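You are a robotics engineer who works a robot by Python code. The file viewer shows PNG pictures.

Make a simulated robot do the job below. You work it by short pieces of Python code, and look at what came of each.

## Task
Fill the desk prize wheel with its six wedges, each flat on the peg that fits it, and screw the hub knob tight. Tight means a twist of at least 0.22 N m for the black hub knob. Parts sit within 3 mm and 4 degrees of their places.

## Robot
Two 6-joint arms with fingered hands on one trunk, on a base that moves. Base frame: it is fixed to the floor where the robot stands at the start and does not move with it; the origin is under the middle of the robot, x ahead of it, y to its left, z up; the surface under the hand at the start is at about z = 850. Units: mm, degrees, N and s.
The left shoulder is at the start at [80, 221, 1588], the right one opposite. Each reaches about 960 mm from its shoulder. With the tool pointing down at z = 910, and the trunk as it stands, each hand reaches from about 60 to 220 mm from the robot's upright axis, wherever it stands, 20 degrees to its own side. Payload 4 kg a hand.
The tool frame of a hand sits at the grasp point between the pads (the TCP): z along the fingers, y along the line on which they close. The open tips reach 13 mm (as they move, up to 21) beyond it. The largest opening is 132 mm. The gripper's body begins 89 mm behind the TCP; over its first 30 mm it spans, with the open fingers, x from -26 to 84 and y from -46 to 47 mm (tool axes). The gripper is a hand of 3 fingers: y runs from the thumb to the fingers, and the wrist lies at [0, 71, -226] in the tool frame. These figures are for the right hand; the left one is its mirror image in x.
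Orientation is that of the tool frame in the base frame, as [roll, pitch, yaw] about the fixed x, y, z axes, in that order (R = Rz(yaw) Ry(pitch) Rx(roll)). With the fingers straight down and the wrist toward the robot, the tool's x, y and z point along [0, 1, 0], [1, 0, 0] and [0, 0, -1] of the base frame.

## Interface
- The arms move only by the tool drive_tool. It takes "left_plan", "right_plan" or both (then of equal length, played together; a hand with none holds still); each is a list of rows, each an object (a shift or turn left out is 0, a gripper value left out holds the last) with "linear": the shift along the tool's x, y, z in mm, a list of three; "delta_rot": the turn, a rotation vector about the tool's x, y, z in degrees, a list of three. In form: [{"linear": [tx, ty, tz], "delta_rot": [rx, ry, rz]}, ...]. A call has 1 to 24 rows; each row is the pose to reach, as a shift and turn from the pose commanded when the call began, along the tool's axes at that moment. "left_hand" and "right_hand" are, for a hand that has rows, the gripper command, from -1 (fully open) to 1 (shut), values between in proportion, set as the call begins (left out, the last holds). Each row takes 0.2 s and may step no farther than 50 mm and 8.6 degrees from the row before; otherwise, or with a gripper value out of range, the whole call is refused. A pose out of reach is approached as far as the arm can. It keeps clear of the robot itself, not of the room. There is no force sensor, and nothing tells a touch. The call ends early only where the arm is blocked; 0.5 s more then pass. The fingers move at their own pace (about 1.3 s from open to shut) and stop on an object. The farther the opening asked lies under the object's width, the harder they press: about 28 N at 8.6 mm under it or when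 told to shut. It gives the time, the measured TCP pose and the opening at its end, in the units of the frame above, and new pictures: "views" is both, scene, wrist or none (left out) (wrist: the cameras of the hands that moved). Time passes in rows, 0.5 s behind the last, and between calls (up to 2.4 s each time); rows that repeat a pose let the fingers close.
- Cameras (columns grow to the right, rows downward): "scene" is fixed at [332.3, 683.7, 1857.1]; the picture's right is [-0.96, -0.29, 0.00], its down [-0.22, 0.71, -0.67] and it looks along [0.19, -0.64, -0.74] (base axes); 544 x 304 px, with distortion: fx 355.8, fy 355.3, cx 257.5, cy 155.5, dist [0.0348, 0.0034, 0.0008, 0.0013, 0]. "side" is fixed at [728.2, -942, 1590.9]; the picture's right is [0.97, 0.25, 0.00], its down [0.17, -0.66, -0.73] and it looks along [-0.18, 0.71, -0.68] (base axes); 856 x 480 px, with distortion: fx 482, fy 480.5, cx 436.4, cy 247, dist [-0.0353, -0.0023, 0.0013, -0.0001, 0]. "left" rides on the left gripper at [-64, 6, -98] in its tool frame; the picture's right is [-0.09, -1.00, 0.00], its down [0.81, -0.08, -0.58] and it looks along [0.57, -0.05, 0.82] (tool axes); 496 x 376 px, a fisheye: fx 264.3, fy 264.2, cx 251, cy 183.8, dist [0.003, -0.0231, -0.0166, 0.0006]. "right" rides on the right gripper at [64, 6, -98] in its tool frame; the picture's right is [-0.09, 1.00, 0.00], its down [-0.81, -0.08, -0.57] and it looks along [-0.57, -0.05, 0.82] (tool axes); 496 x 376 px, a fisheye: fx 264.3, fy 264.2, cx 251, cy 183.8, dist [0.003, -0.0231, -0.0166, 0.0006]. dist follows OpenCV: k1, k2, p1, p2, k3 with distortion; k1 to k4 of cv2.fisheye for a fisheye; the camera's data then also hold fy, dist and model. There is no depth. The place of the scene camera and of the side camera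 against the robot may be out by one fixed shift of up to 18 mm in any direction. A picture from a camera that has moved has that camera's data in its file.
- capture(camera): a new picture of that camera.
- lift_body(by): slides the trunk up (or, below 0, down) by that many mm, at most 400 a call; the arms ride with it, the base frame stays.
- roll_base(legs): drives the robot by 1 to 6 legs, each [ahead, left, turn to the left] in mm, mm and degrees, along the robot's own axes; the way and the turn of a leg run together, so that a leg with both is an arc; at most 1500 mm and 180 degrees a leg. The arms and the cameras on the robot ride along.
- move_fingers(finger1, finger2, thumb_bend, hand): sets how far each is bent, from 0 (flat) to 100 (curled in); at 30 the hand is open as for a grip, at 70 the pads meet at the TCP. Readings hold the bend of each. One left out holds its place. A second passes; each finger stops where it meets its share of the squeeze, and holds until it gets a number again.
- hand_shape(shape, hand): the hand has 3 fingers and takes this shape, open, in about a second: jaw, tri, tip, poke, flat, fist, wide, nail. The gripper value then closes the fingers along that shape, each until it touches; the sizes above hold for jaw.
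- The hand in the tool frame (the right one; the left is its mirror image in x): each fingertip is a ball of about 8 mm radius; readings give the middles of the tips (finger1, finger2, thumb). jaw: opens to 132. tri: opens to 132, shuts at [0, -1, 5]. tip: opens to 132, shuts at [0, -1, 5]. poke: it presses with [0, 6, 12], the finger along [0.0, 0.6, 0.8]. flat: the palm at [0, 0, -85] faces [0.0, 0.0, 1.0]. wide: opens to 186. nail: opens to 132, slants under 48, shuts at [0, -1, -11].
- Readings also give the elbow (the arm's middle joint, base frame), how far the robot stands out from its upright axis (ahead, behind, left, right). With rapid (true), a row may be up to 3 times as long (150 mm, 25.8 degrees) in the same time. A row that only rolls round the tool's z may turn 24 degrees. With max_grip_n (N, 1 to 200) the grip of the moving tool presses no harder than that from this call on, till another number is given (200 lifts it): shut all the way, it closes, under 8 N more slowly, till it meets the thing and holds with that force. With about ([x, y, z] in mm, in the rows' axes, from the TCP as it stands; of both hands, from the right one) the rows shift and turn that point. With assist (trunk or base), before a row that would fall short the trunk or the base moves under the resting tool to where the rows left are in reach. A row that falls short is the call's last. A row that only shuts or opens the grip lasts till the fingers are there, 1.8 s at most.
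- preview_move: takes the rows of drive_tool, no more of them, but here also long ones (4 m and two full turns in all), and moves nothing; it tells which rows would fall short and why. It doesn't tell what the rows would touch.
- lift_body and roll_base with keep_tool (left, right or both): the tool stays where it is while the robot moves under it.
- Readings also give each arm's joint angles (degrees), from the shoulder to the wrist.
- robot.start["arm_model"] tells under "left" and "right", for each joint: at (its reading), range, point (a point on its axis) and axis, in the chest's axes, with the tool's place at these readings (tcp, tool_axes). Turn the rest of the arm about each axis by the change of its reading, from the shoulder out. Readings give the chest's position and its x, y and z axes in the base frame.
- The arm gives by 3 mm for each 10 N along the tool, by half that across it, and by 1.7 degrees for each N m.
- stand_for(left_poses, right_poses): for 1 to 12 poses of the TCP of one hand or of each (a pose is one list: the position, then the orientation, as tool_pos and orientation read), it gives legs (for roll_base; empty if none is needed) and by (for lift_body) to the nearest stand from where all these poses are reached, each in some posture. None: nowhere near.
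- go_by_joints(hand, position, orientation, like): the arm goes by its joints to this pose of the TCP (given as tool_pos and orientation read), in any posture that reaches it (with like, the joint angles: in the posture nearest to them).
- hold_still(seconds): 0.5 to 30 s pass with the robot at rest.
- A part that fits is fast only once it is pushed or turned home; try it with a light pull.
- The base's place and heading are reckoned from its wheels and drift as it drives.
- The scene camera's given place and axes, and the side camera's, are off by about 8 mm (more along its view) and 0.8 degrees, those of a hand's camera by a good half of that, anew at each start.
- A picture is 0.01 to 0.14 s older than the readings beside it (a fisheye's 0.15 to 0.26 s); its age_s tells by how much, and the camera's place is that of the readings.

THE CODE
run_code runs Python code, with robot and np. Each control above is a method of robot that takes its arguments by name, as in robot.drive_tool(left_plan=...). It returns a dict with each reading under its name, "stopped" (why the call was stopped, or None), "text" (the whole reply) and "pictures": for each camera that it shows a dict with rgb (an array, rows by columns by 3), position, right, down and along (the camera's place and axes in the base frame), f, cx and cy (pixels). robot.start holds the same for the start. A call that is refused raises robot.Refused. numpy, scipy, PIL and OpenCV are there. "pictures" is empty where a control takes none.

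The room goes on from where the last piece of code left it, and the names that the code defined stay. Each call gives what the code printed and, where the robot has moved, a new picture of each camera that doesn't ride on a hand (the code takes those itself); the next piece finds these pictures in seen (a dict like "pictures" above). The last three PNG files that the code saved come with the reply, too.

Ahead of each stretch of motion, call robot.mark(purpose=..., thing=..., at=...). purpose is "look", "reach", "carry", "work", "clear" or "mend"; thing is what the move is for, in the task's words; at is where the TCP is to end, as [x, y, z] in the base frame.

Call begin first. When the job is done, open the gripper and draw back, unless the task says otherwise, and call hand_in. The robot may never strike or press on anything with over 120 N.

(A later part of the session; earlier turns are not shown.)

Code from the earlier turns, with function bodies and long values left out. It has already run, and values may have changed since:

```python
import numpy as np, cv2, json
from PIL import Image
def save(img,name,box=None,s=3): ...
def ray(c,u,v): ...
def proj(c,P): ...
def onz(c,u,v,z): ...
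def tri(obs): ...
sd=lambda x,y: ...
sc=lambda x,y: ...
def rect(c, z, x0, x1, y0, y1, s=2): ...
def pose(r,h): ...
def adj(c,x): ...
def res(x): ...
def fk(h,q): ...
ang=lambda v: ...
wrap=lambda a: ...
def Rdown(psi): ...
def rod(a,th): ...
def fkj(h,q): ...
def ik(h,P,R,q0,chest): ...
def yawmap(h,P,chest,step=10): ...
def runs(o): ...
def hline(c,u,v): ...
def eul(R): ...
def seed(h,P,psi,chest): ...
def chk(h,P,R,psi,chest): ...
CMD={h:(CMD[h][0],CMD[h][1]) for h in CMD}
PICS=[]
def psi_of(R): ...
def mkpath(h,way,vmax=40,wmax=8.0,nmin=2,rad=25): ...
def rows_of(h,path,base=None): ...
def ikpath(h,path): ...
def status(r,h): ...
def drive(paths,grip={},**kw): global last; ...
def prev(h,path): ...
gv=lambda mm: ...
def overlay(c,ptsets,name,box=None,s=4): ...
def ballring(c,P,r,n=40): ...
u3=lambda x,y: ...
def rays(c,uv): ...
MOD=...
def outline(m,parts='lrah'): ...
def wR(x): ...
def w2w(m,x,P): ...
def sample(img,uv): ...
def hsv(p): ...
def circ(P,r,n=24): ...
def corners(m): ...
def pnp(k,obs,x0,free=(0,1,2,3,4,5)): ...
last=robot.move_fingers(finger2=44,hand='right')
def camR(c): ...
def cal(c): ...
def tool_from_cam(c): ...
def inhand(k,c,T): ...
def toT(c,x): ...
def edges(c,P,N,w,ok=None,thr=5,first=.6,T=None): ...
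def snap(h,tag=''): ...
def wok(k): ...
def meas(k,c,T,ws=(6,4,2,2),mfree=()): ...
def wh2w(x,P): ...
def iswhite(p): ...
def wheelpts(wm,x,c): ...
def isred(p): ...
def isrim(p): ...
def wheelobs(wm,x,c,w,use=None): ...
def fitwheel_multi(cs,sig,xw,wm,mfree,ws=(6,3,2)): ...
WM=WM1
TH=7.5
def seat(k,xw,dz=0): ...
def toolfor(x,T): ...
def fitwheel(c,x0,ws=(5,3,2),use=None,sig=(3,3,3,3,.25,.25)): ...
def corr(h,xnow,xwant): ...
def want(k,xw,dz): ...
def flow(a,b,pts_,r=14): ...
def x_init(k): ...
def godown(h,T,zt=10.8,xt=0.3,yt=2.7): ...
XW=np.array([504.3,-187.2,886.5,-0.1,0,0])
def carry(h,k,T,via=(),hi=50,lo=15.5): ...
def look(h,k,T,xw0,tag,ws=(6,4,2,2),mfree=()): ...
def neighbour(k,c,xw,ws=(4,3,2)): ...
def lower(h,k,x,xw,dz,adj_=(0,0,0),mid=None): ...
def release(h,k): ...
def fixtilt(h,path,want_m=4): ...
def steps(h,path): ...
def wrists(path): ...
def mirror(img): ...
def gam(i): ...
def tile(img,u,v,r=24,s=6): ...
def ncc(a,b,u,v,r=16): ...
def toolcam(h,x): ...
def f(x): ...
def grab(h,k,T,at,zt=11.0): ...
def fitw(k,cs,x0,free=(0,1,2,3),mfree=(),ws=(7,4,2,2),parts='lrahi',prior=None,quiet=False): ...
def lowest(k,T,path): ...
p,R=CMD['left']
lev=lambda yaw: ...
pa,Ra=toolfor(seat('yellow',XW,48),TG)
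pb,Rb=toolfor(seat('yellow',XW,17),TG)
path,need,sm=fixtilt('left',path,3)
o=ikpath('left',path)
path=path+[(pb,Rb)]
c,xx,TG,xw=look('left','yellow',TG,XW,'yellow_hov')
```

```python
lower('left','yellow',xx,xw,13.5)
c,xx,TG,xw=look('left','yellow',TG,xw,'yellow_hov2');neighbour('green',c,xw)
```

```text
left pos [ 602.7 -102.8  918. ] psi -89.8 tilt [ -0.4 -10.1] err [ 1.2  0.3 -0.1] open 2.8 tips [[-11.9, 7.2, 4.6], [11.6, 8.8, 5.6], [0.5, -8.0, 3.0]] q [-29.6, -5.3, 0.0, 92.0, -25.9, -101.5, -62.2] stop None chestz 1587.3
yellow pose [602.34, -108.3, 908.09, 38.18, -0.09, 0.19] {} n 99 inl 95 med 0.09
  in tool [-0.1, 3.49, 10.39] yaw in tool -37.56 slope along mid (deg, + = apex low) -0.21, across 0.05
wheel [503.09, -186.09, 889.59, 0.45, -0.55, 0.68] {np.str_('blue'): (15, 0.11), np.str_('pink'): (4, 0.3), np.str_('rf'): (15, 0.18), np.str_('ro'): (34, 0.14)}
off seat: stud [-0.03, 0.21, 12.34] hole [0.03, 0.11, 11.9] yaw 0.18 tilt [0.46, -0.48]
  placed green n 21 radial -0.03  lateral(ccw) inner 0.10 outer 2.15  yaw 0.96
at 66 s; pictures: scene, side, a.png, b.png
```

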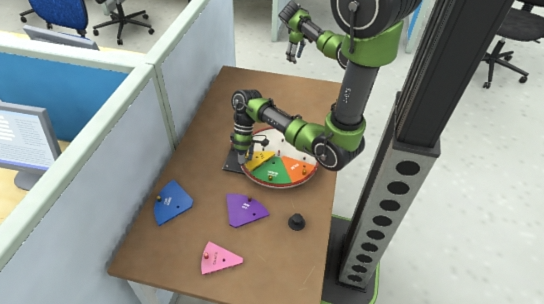

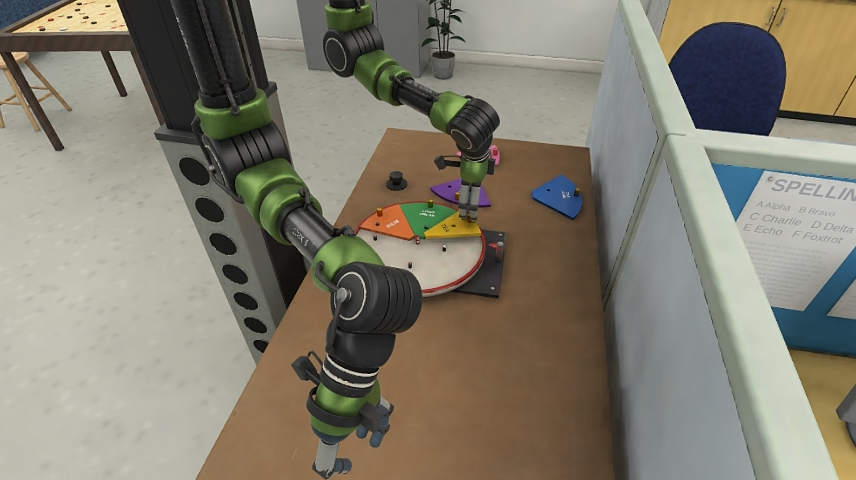

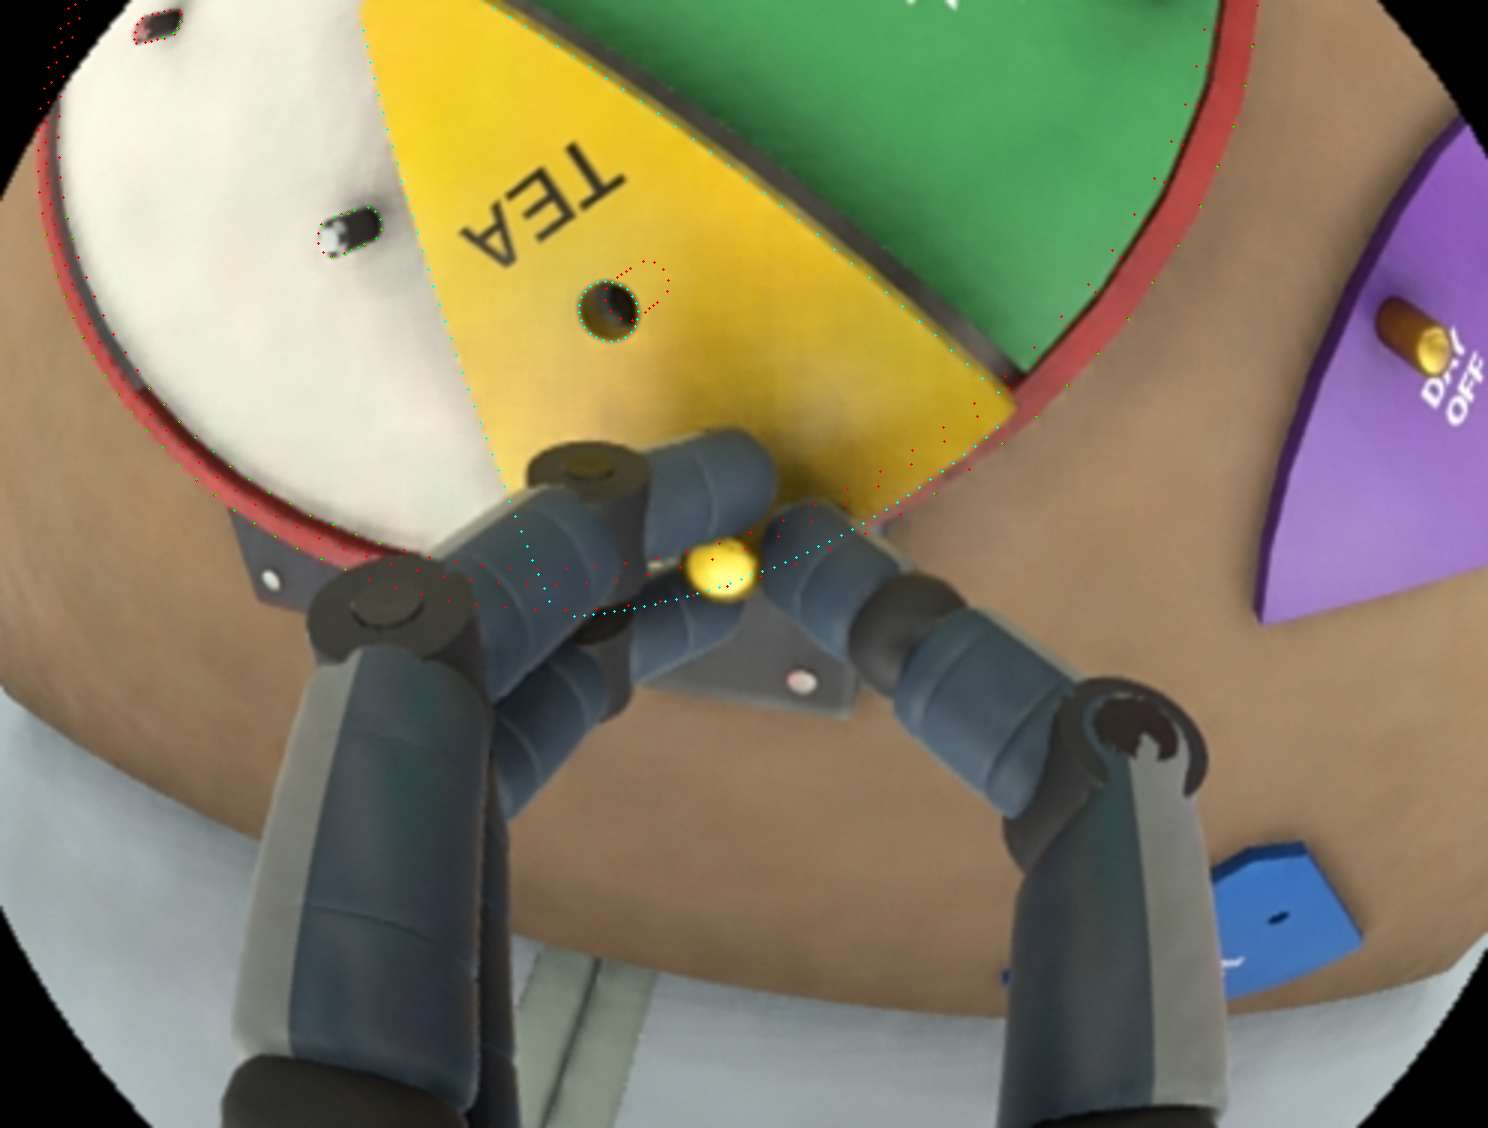

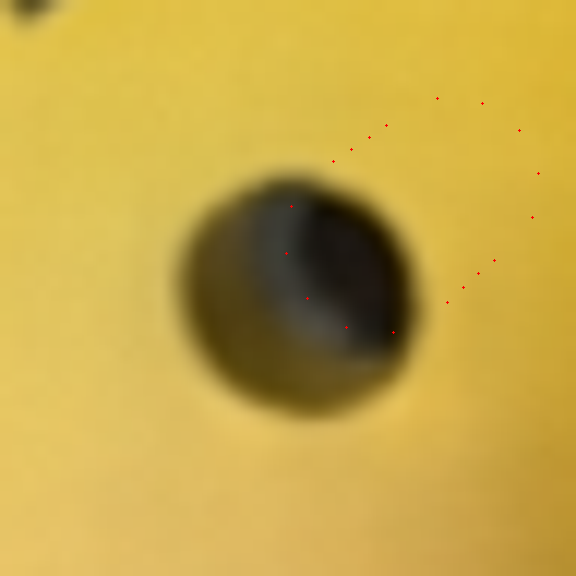

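```python
def finish(h,k,x,T,xw,adj_=(0,0,0),tol=.8):
    lower(h,k,x,xw,8.8,adj_)
    c,x,T2,xw=look(h,k,T,xw,k+'_mid');s=want(k,xw,0);s[:2]+=adj_[:2];s[3]+=adj_[2]
    if np.abs(x[:2]-s[:2]).max()>tol or abs(wrap(x[3]-s[3]))>.6 or np.abs(T2[1]-T[1]).max()>.015:
        print('not going on');return c,x,T2,xw
    lower(h,k,x,xw,0,adj_)
    return look(h,k,T2,xw,k+'_in')
c,xx,TG,xw=finish('left','yellow',xx,TG,xw,(-0.2,0.3,0.3));neighbour('green',c,xw)
```

```text
left pos [ 601.4 -103.7  915.1] psi -89.5 tilt [ -0.8 -10.7] err [-0.  -0.7  0.6] open 2.8 tips [[-11.9, 7.2, 4.6], [11.6, 8.8, 5.6], [0.5, -8.0, 3.0]] q [-29.1, -5.3, 0.0, 91.5, -25.3, -101.0, -62.5] stop None chestz 1587.3
yellow pose [601.13, -108.97, 903.95, 39.72, -2.56, 0.98] {} n 99 inl 96 med 0.12
  in tool [-0.16, 3.81, 10.14] yaw in tool -39.34 slope along mid (deg, + = apex low) -2.39, across -1.34
wheel [502.59, -186.77, 887.87, -0.24, -0.61, 0.65] {np.str_('blue'): (15, 0.11), np.str_('pink'): (4, 0.07), np.str_('rf'): (14, 0.14), np.str_('ro'): (37, 0.14)}
off seat: stud [-1.68, 1.43, 9.94] hole [-0.67, 0.2, 10.94] yaw 2.41 tilt [-1.95, 0.33]
not going on
  placed green n 49 radial -0.06  lateral(ccw) inner 0.21 outer 3.33  yaw 1.47
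at 67 s; pictures: scene, side, a.png, b.png
```

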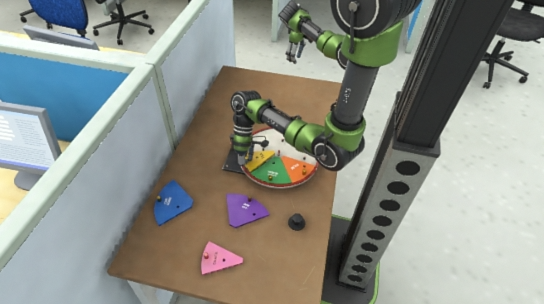

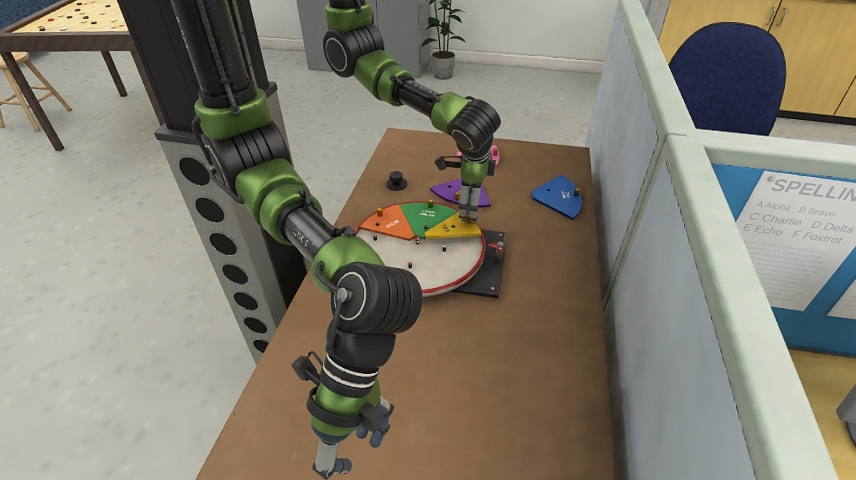

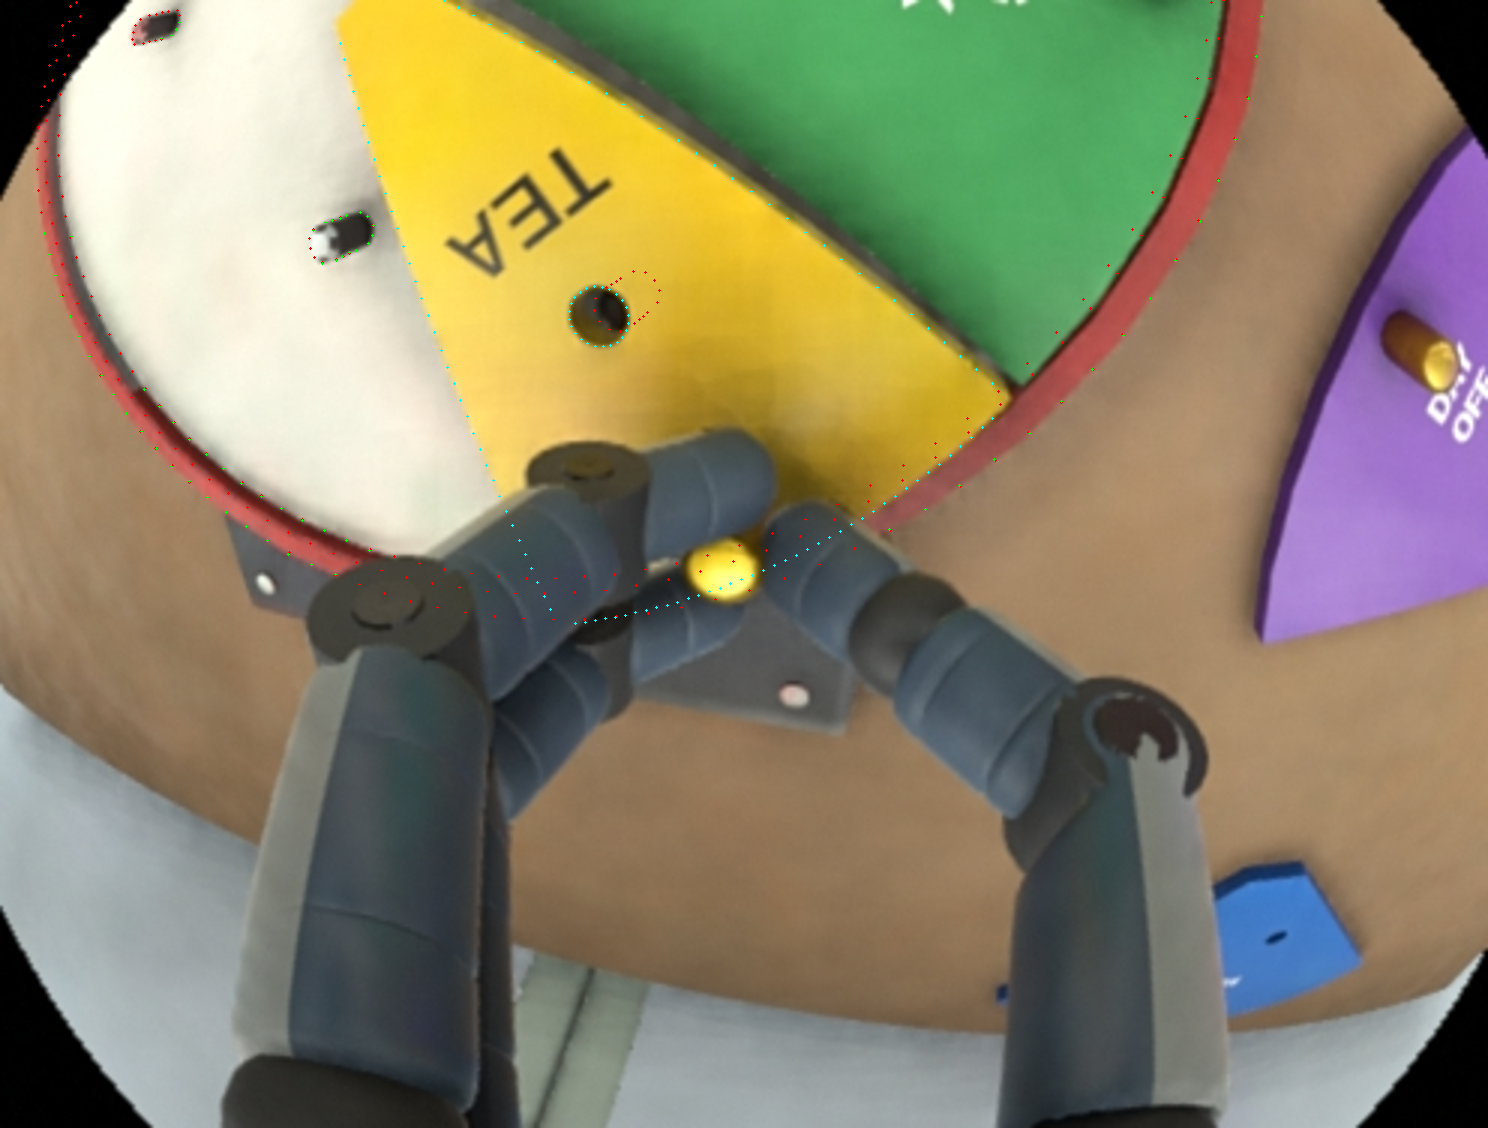

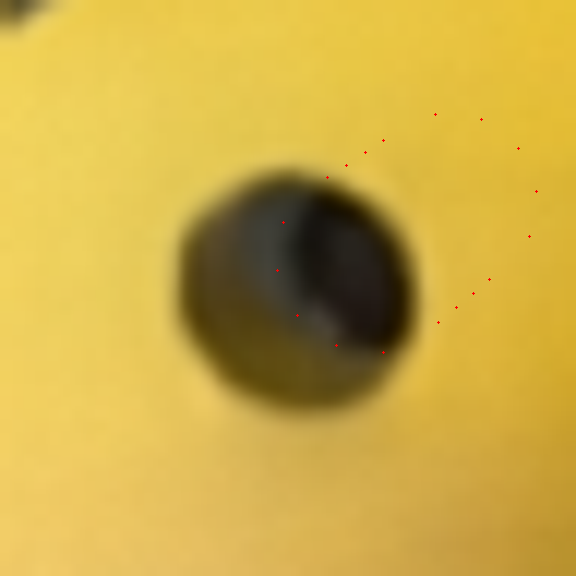

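```python
p,R=CMD['left']
drive({'left':[(p+[0.7,-0.5,2.0],R),(p+[1.4,-1.0,2.5],R),(p+[1.4,-1.0,2.5],R)]})
c,xx,TG,xw=look('left','yellow',TG,xw,'yellow_hov3');neighbour('green',c,xw)
```

```text
left pos [ 603.5 -103.4  915.8] psi -89.7 tilt [ -1.  -10.6] err [ 0.7  0.6 -1.2] open 2.8 tips [[-11.9, 7.2, 4.6], [11.6, 8.8, 5.6], [0.5, -8.0, 3.0]] q [-29.1, -5.1, 0.0, 91.5, -25.3, -101.2, -62.7] stop None chestz 1587.3
yellow pose [602.13, -108.23, 906.31, 38.58, -0.72, 0.92] {} n 98 inl 93 med 0.11
  in tool [-0.2, 3.47, 10.2] yaw in tool -38.09 slope along mid (deg, + = apex low) -1.17, across 0.01
wheel [503.19, -184.96, 889.12, -0.23, -0.59, 0.74] {np.str_('blue'): (15, 0.13), np.str_('pink'): (6, 0.06), np.str_('rf'): (16, 0.09), np.str_('ro'): (35, 0.15)}
off seat: stud [-1.26, 0.34, 11.14] hole [-0.75, -0.32, 11.29] yaw 1.26 tilt [-0.13, 0.18]
  placed green n 19 radial -0.18  lateral(ccw) inner -0.45 outer -0.04  yaw 0.19
at 68 s; pictures: scene, side, a.png, b.png
```

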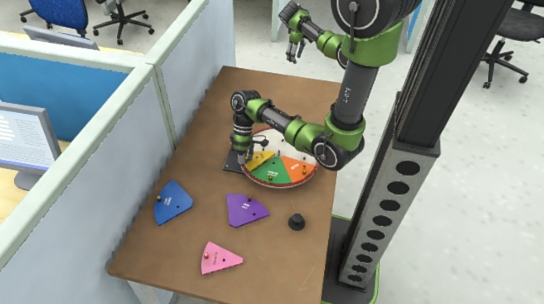

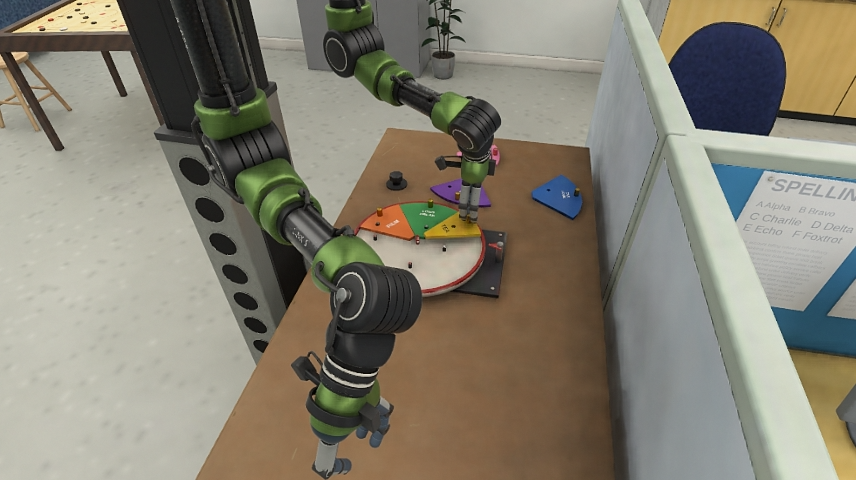

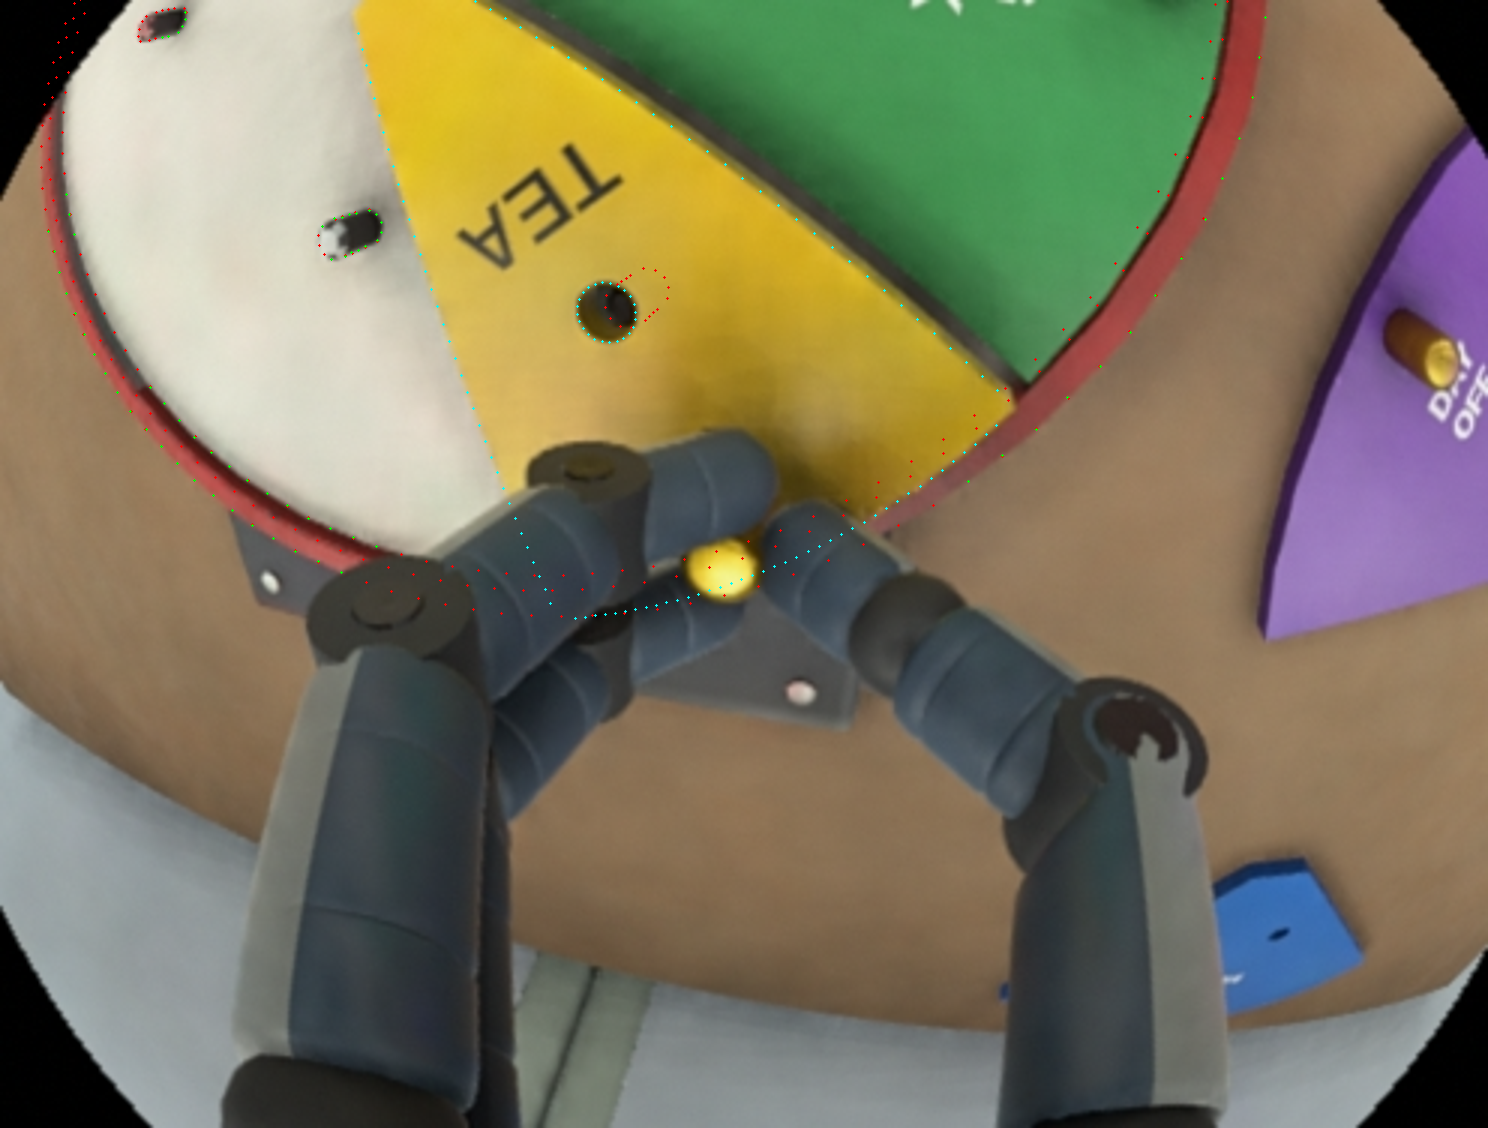

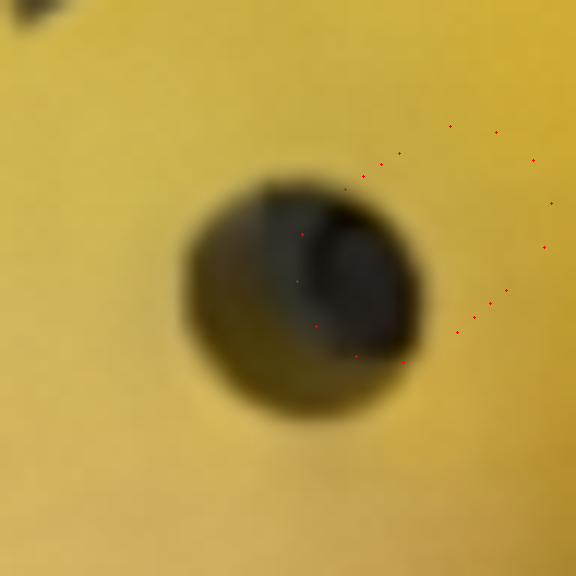

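```python
def nudge(h,k,x,d,dyaw,dzs):
    """shift the held wedge's hole by d and turn it about the hole by dyaw, through the heights dzs"""
    m=MOD[k];H=w2w(m,x,[m['hx'],m['hy'],0])[0];p,R=CMD[h];H=H+p-tool_from_cam(PICS[-1])[0];dR=rod(np.array([0,0,1.]),np.radians(dyaw))
    return drive({h:[(H+dR@(p-H)+[d[0],d[1],z],dR@R) for z in dzs]})
nudge('left','yellow',xx,(.85,.5),-.8,[0.3,0.3,-1,-2.5,-4,-4])
c,xx,TG,xw=look('left','yellow',TG,xw,'yellow_mid2')
```

```text
left pos [ 603.4 -103.7  913.2] psi -90.6 tilt [ -1.3 -10.6] err [-0.7  0.2  0.2] open 2.9 tips [[-12.7, 6.4, 4.1], [11.6, 8.8, 5.6], [0.5, -8.0, 3.0]] q [-29.1, -4.8, 0.0, 90.7, -25.5, -100.4, -63.3] stop None chestz 1587.3
yellow pose [603.58, -108.35, 903.56, 37.42, -2.75, 3.0] {} n 96 inl 93 med 0.10
  in tool [-0.5, 3.77, 10.08] yaw in tool -38.20 slope along mid (deg, + = apex low) -4.06, across -0.36
wheel [503.62, -184.81, 889.1, -0.08, -0.65, 0.8] {np.str_('blue'): (15, 0.14), np.str_('pink'): (4, 0.07), np.str_('rf'): (14, 0.09), np.str_('ro'): (35, 0.09)}
off seat: stud [-0.04, -0.19, 8.54] hole [0.0, -0.1, 10.55] yaw -0.05 tilt [-2.1, 2.2]
at 69 s; pictures: scene, side, a.png, b.png
```

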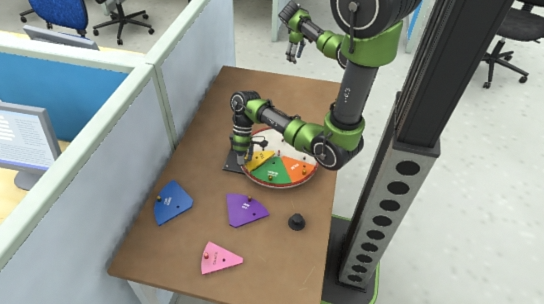

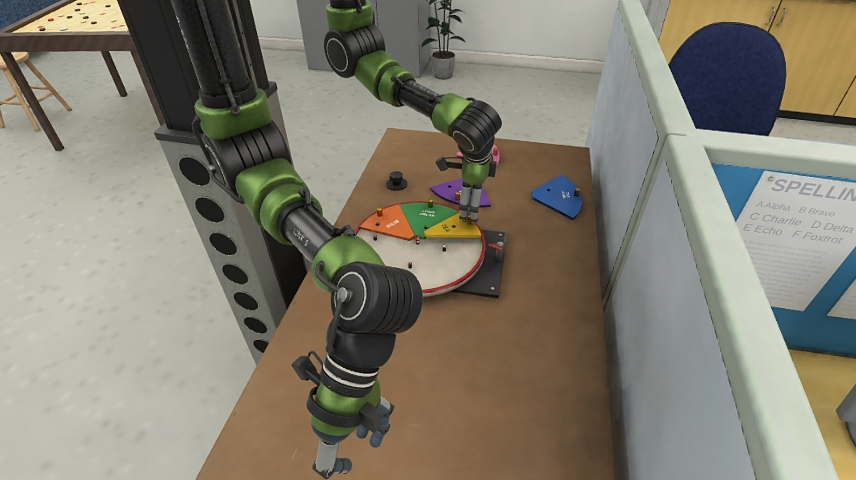

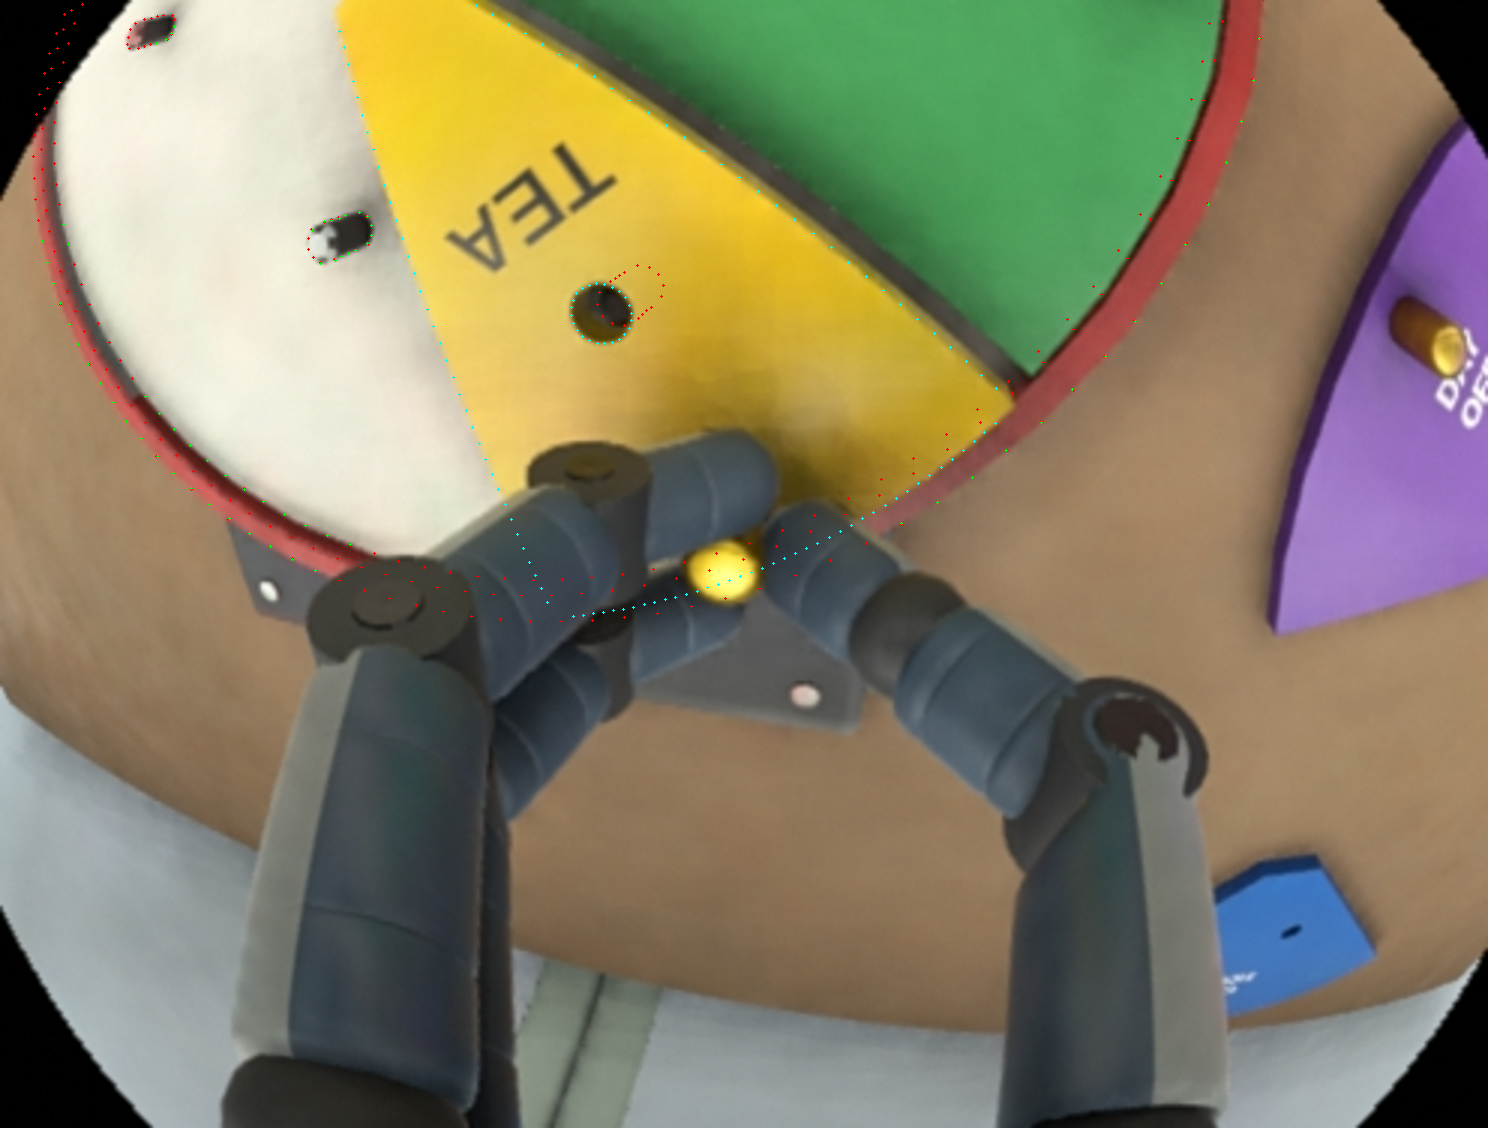

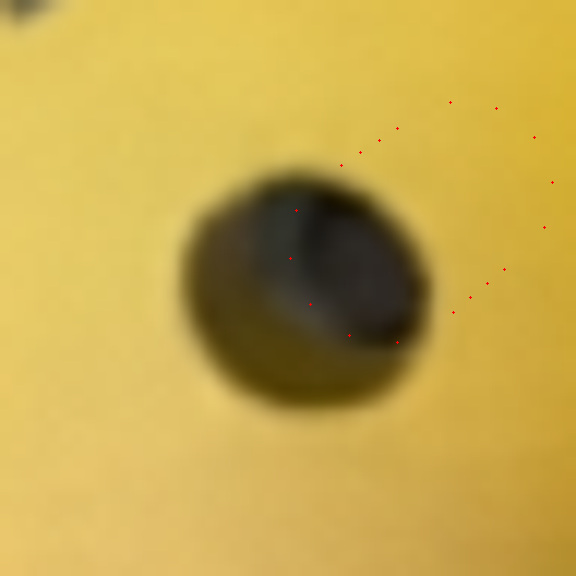

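```python
def holezoom(c,k,x,xw,name='b.png',n=6,g=.5):
    h=c['h'];imgs=[c['rgb'].astype(float)]+[robot.capture(camera=h)['pictures'][h]['rgb'].astype(float) for i in range(n-1)]
    cc=cal(c);m=MOD[k];av=np.mean(imgs,0);u,v=np.round(proj(cc,w2w(m,x,[m['hx'],m['hy'],0]))[0]).astype(int)
    crop=av[v-16:v+16,u-16:u+16];ref=np.percentile(crop[10:22,10:22].sum(2),80)/3*1.6
    c2=dict(cc);c2['rgb']=np.clip(255*(av/ref)**1.0,0,255).astype(np.uint8)
    top=w2w(m,x,circ([m['hx'],m['hy'],0],m['rh'],48));bot=w2w(m,x,circ([m['hx'],m['hy'],-8],m['rh'],48));pg=wh2w(xw,circ([WM[k+'x'],WM[k+'y'],WM['hp']],WM['rp'],48))
    Image.fromarray(np.hstack([overlay(c2,[],None,(u-16,v-16,u+16,v+16),24),overlay(c2,[pg,top,bot],None,(u-16,v-16,u+16,v+16),24)])).save(name)
holezoom(c,'yellow',xx,xw)
_=meas('yellow',c,TG,ws=(3,2,2),mfree=('rh','hx','hy'))
for sg in((3,3,3,3,2,2),):
    xw2,_=fitwheel(c,xw,sig=sg);s=want('yellow',xw2,0);m=MOD['yellow'];print(w2w(m,xx,[m['hx'],m['hy'],0])[0]-w2w(m,s,[m['hx'],m['hy'],0])[0])
byt={c_['tag']:c_ for c_ in PICS}
cg=cal(byt['green_in']);xg,_=fitwheel(byt['green_in'],np.array([503.62,-186.12,886.7,-0.34,-0.15,-0.36]))
overlay(cg,[wheelpts(WM,xg,cg)[0]],'a.png',(10,25,100,150),9)
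```

```text
yellow pose [603.65, -108.32, 903.48, 37.4, -2.93, 2.96] {'rh': 4.85, 'hx': 88.85, 'hy': 0.06} n 96 inl 92 med 0.10
  in tool [-0.42, 3.73, 10.15] yaw in tool -38.19 slope along mid (deg, + = apex low) -4.13, across -0.53
wheel [503.65, -184.77, 889.1, -0.13, -0.69, 0.83] {np.str_('blue'): (15, 0.14), np.str_('pink'): (4, 0.04), np.str_('rf'): (14, 0.11), np.str_('ro'): (35, 0.1)}
[-0.1 -0.1 10.6]
wheel [503.6, -186.07, 886.66, -0.39, -0.16, -0.39] {np.str_('blue'): (9, 0.1), np.str_('rf'): (15, 0.13), np.str_('ro'): (28, 0.19), np.str_('yellow'): (18, 0.11)}
at 69 s; pictures: b.png, a.png
```

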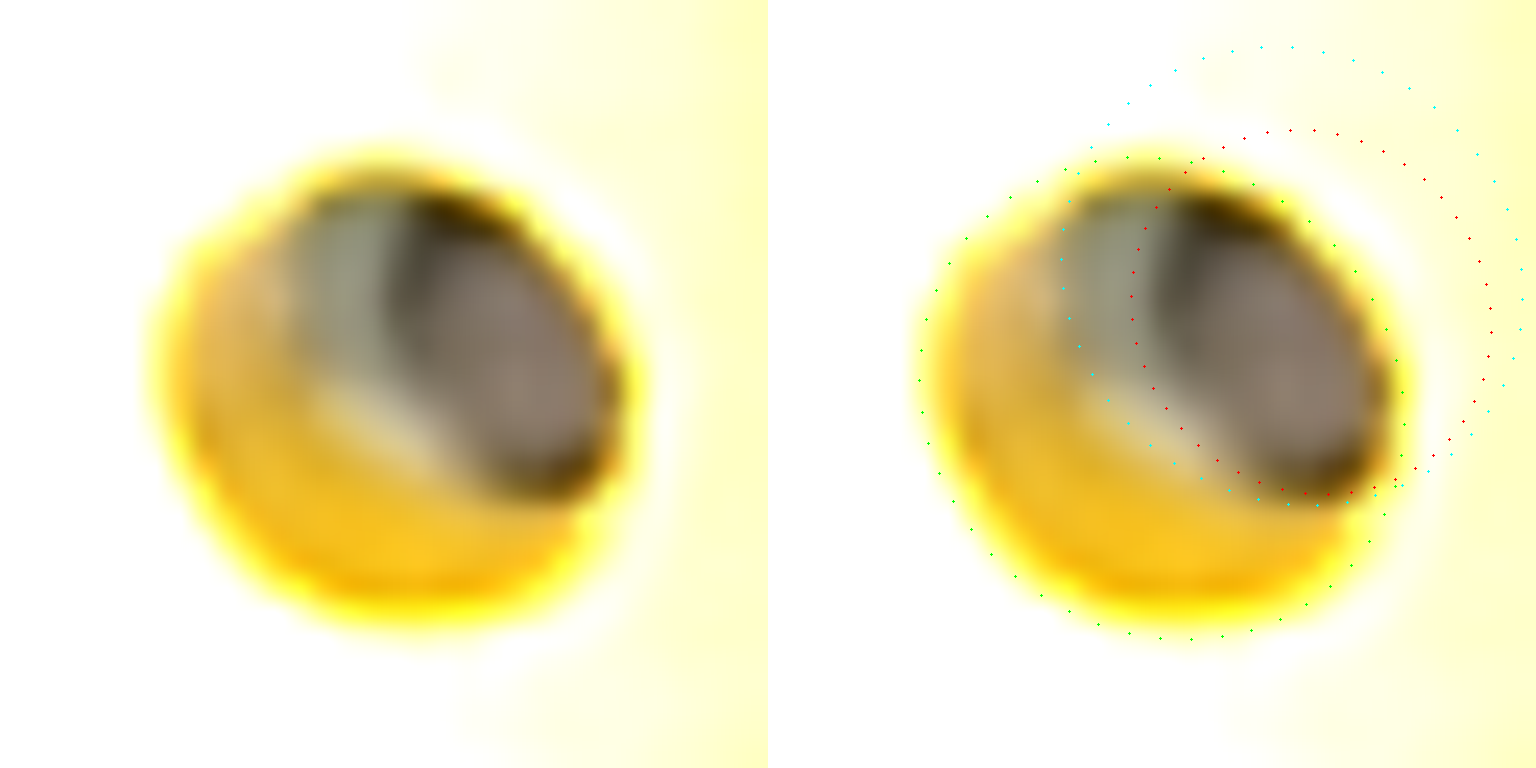

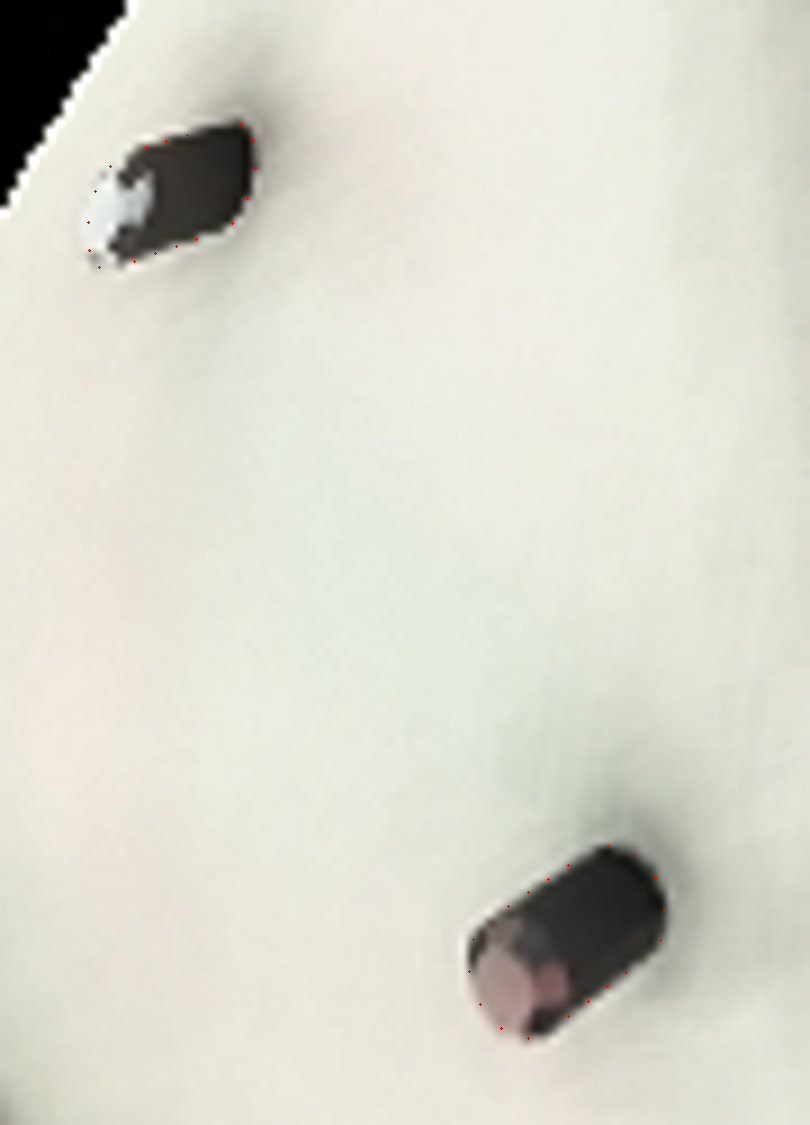

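```python
nudge('left','yellow',xx,(1.0,.85),0,[0.3,0.3,0.3])
c,xx,TG,xw=look('left','yellow',TG,xw,'yellow_mid3');holezoom(c,'yellow',xx,xw)
```

```text
left pos [ 604.2 -102.8  913.2] psi -90.6 tilt [ -1.3 -10.6] err [-0.9  0.2 -0.1] open 2.9 tips [[-11.6, 6.9, 4.2], [11.6, 8.8, 5.6], [0.5, -8.0, 3.0]] q [-28.9, -4.7, 0.0, 90.6, -25.5, -100.4, -63.5] stop None chestz 1587.3
yellow pose [603.45, -107.7, 903.59, 37.38, -0.61, 1.52] {} n 98 inl 95 med 0.11
  in tool [-0.29, 3.45, 10.2] yaw in tool -37.94 slope along mid (deg, + = apex low) -1.58, across 0.44
wheel [502.53, -184.79, 889.64, -0.36, -0.7, 0.79] {np.str_('blue'): (15, 0.17), np.str_('pink'): (2, 0.14), np.str_('rf'): (15, 0.13), np.str_('ro'): (35, 0.13)}
off seat: stud [0.55, 0.93, 8.06] hole [0.63, 0.83, 8.41] yaw 0.19 tilt [0.08, 0.73]
at 71 s; pictures: scene, side, a.png, b.png
```

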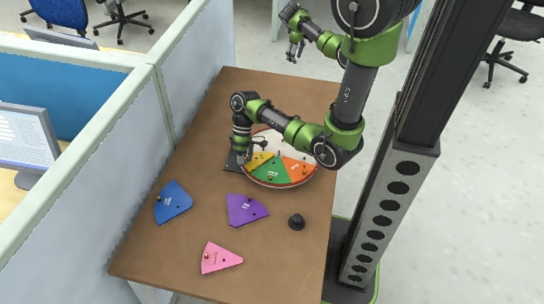

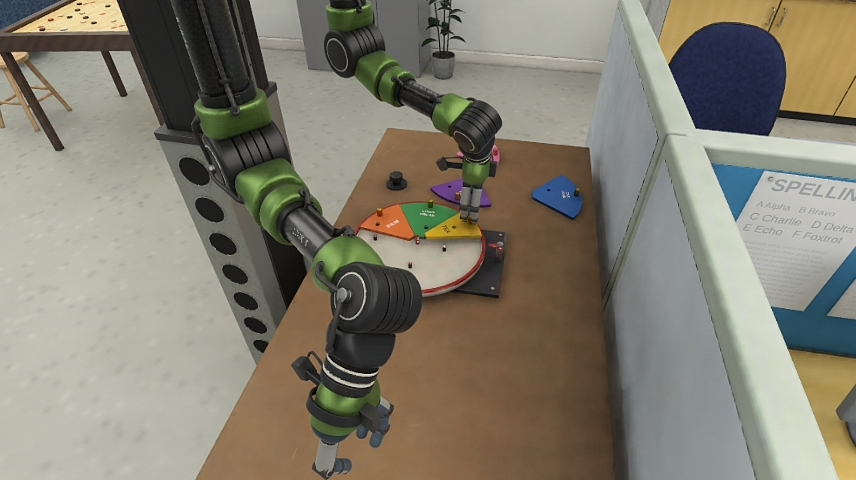

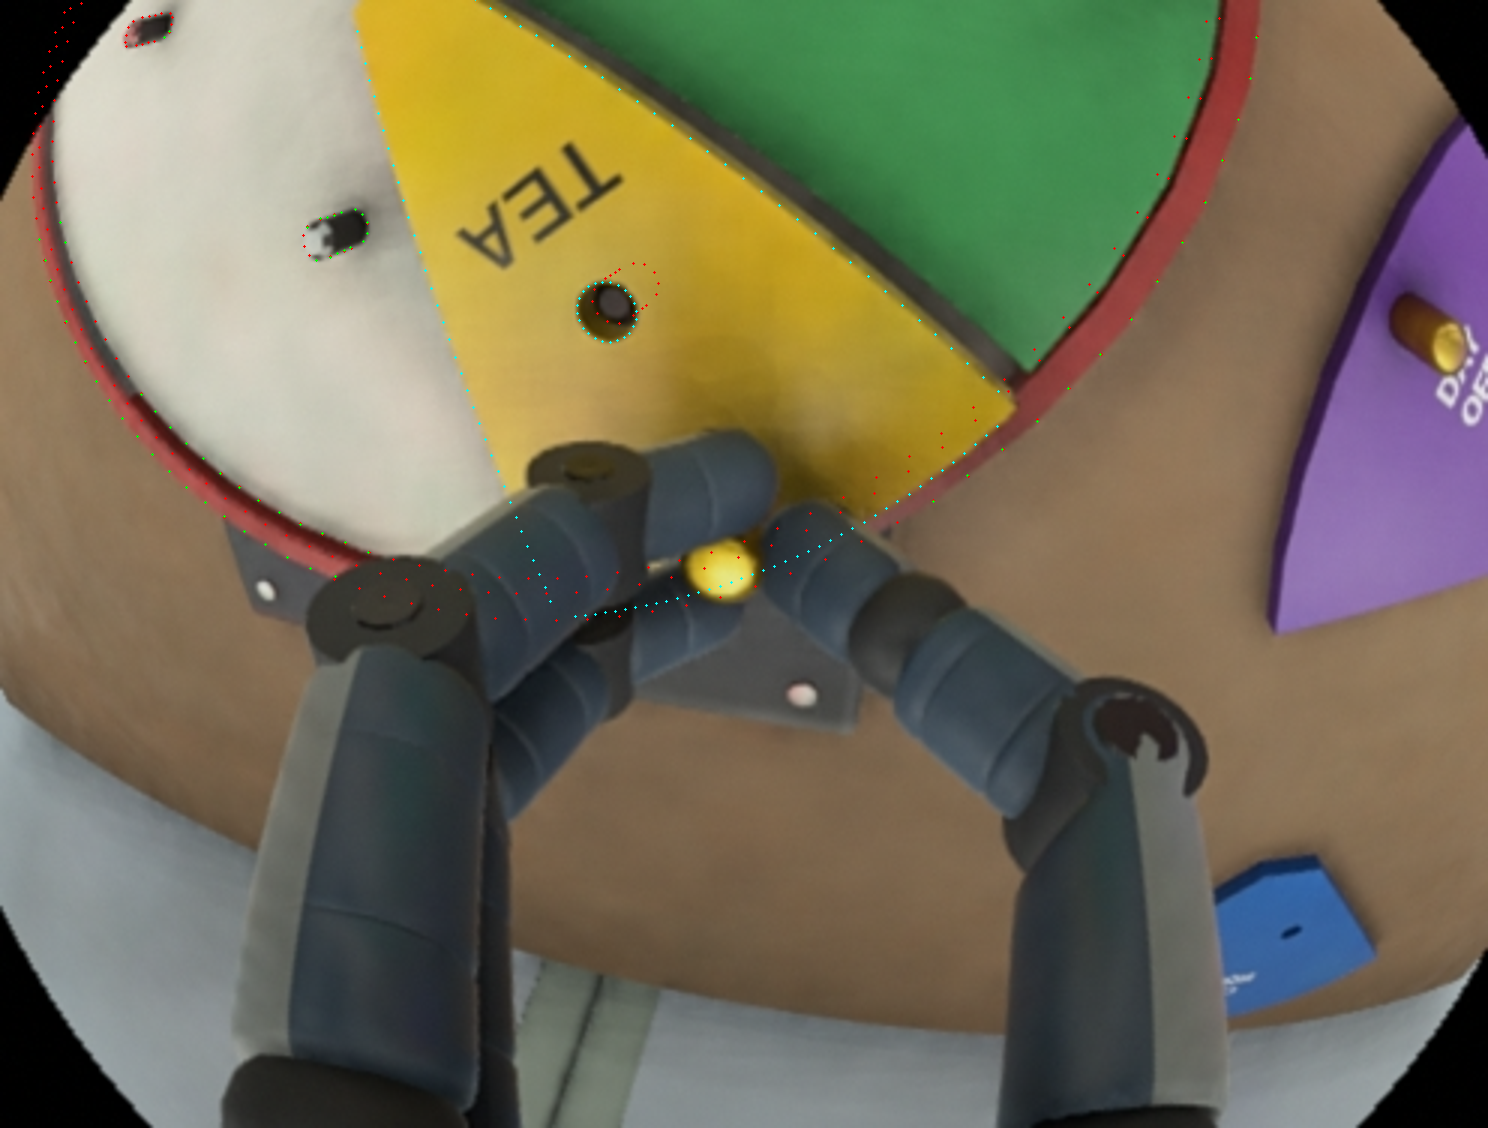

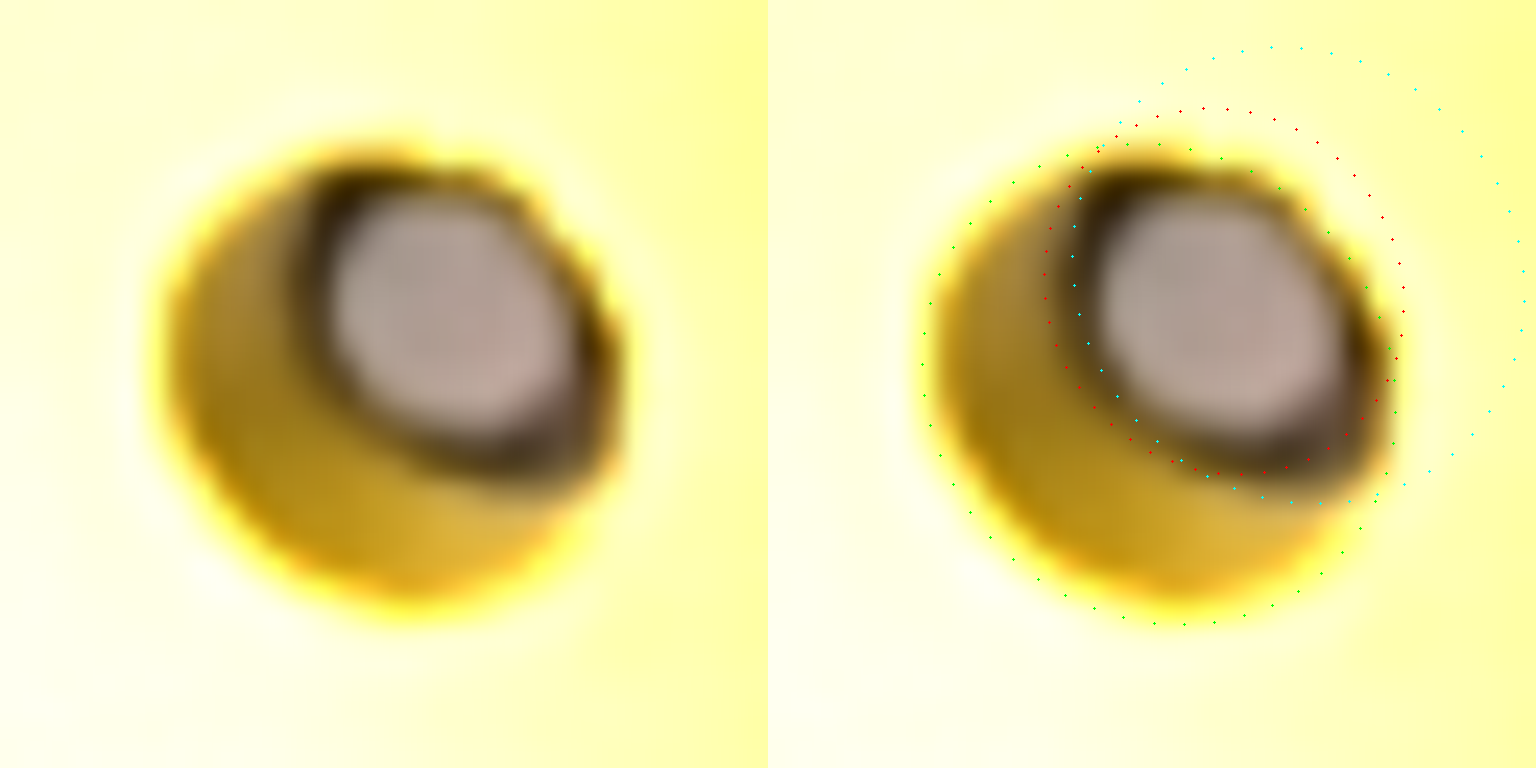

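```python
nudge('left','yellow',xx,(0,0),0,[-1.5,-3.5,-5.5,-7.5,-8.8,-8.8])
c,xx,TG,xw=look('left','yellow',TG,xw,'yellow_in');neighbour('green',c,xw,ws=(6,4,2))
```

```text
left pos [ 605.3 -102.7  905.1] psi -90.6 tilt [ -1.3 -10.6] err [0.2 0.3 0.6] open 2.9 tips [[-11.6, 6.9, 4.2], [11.6, 8.8, 5.6], [0.5, -8.0, 3.0]] q [-28.9, -4.3, 0.0, 88.8, -25.4, -99.2, -63.0] stop None chestz 1587.3
yellow pose [604.56, -106.78, 893.81, 36.18, -1.33, 3.25] {} n 95 inl 95 med 0.06
  in tool [-0.71, 3.68, 10.24] yaw in tool -36.97 slope along mid (deg, + = apex low) -3.41, across 0.85
wheel [502.6, -183.27, 886.94, -0.16, -0.63, 0.75] {np.str_('blue'): (15, 0.19), np.str_('rf'): (13, 0.1), np.str_('ro'): (35, 0.13)}
off seat: stud [1.86, -0.02, 0.87] hole [1.44, 0.65, 2.48] yaw -1.21 tilt [-0.7, 2.5]
  placed green n 45 radial -0.09  lateral(ccw) inner 0.19 outer 2.98  yaw 1.31
at 72 s; pictures: scene, side, a.png, b.png
```

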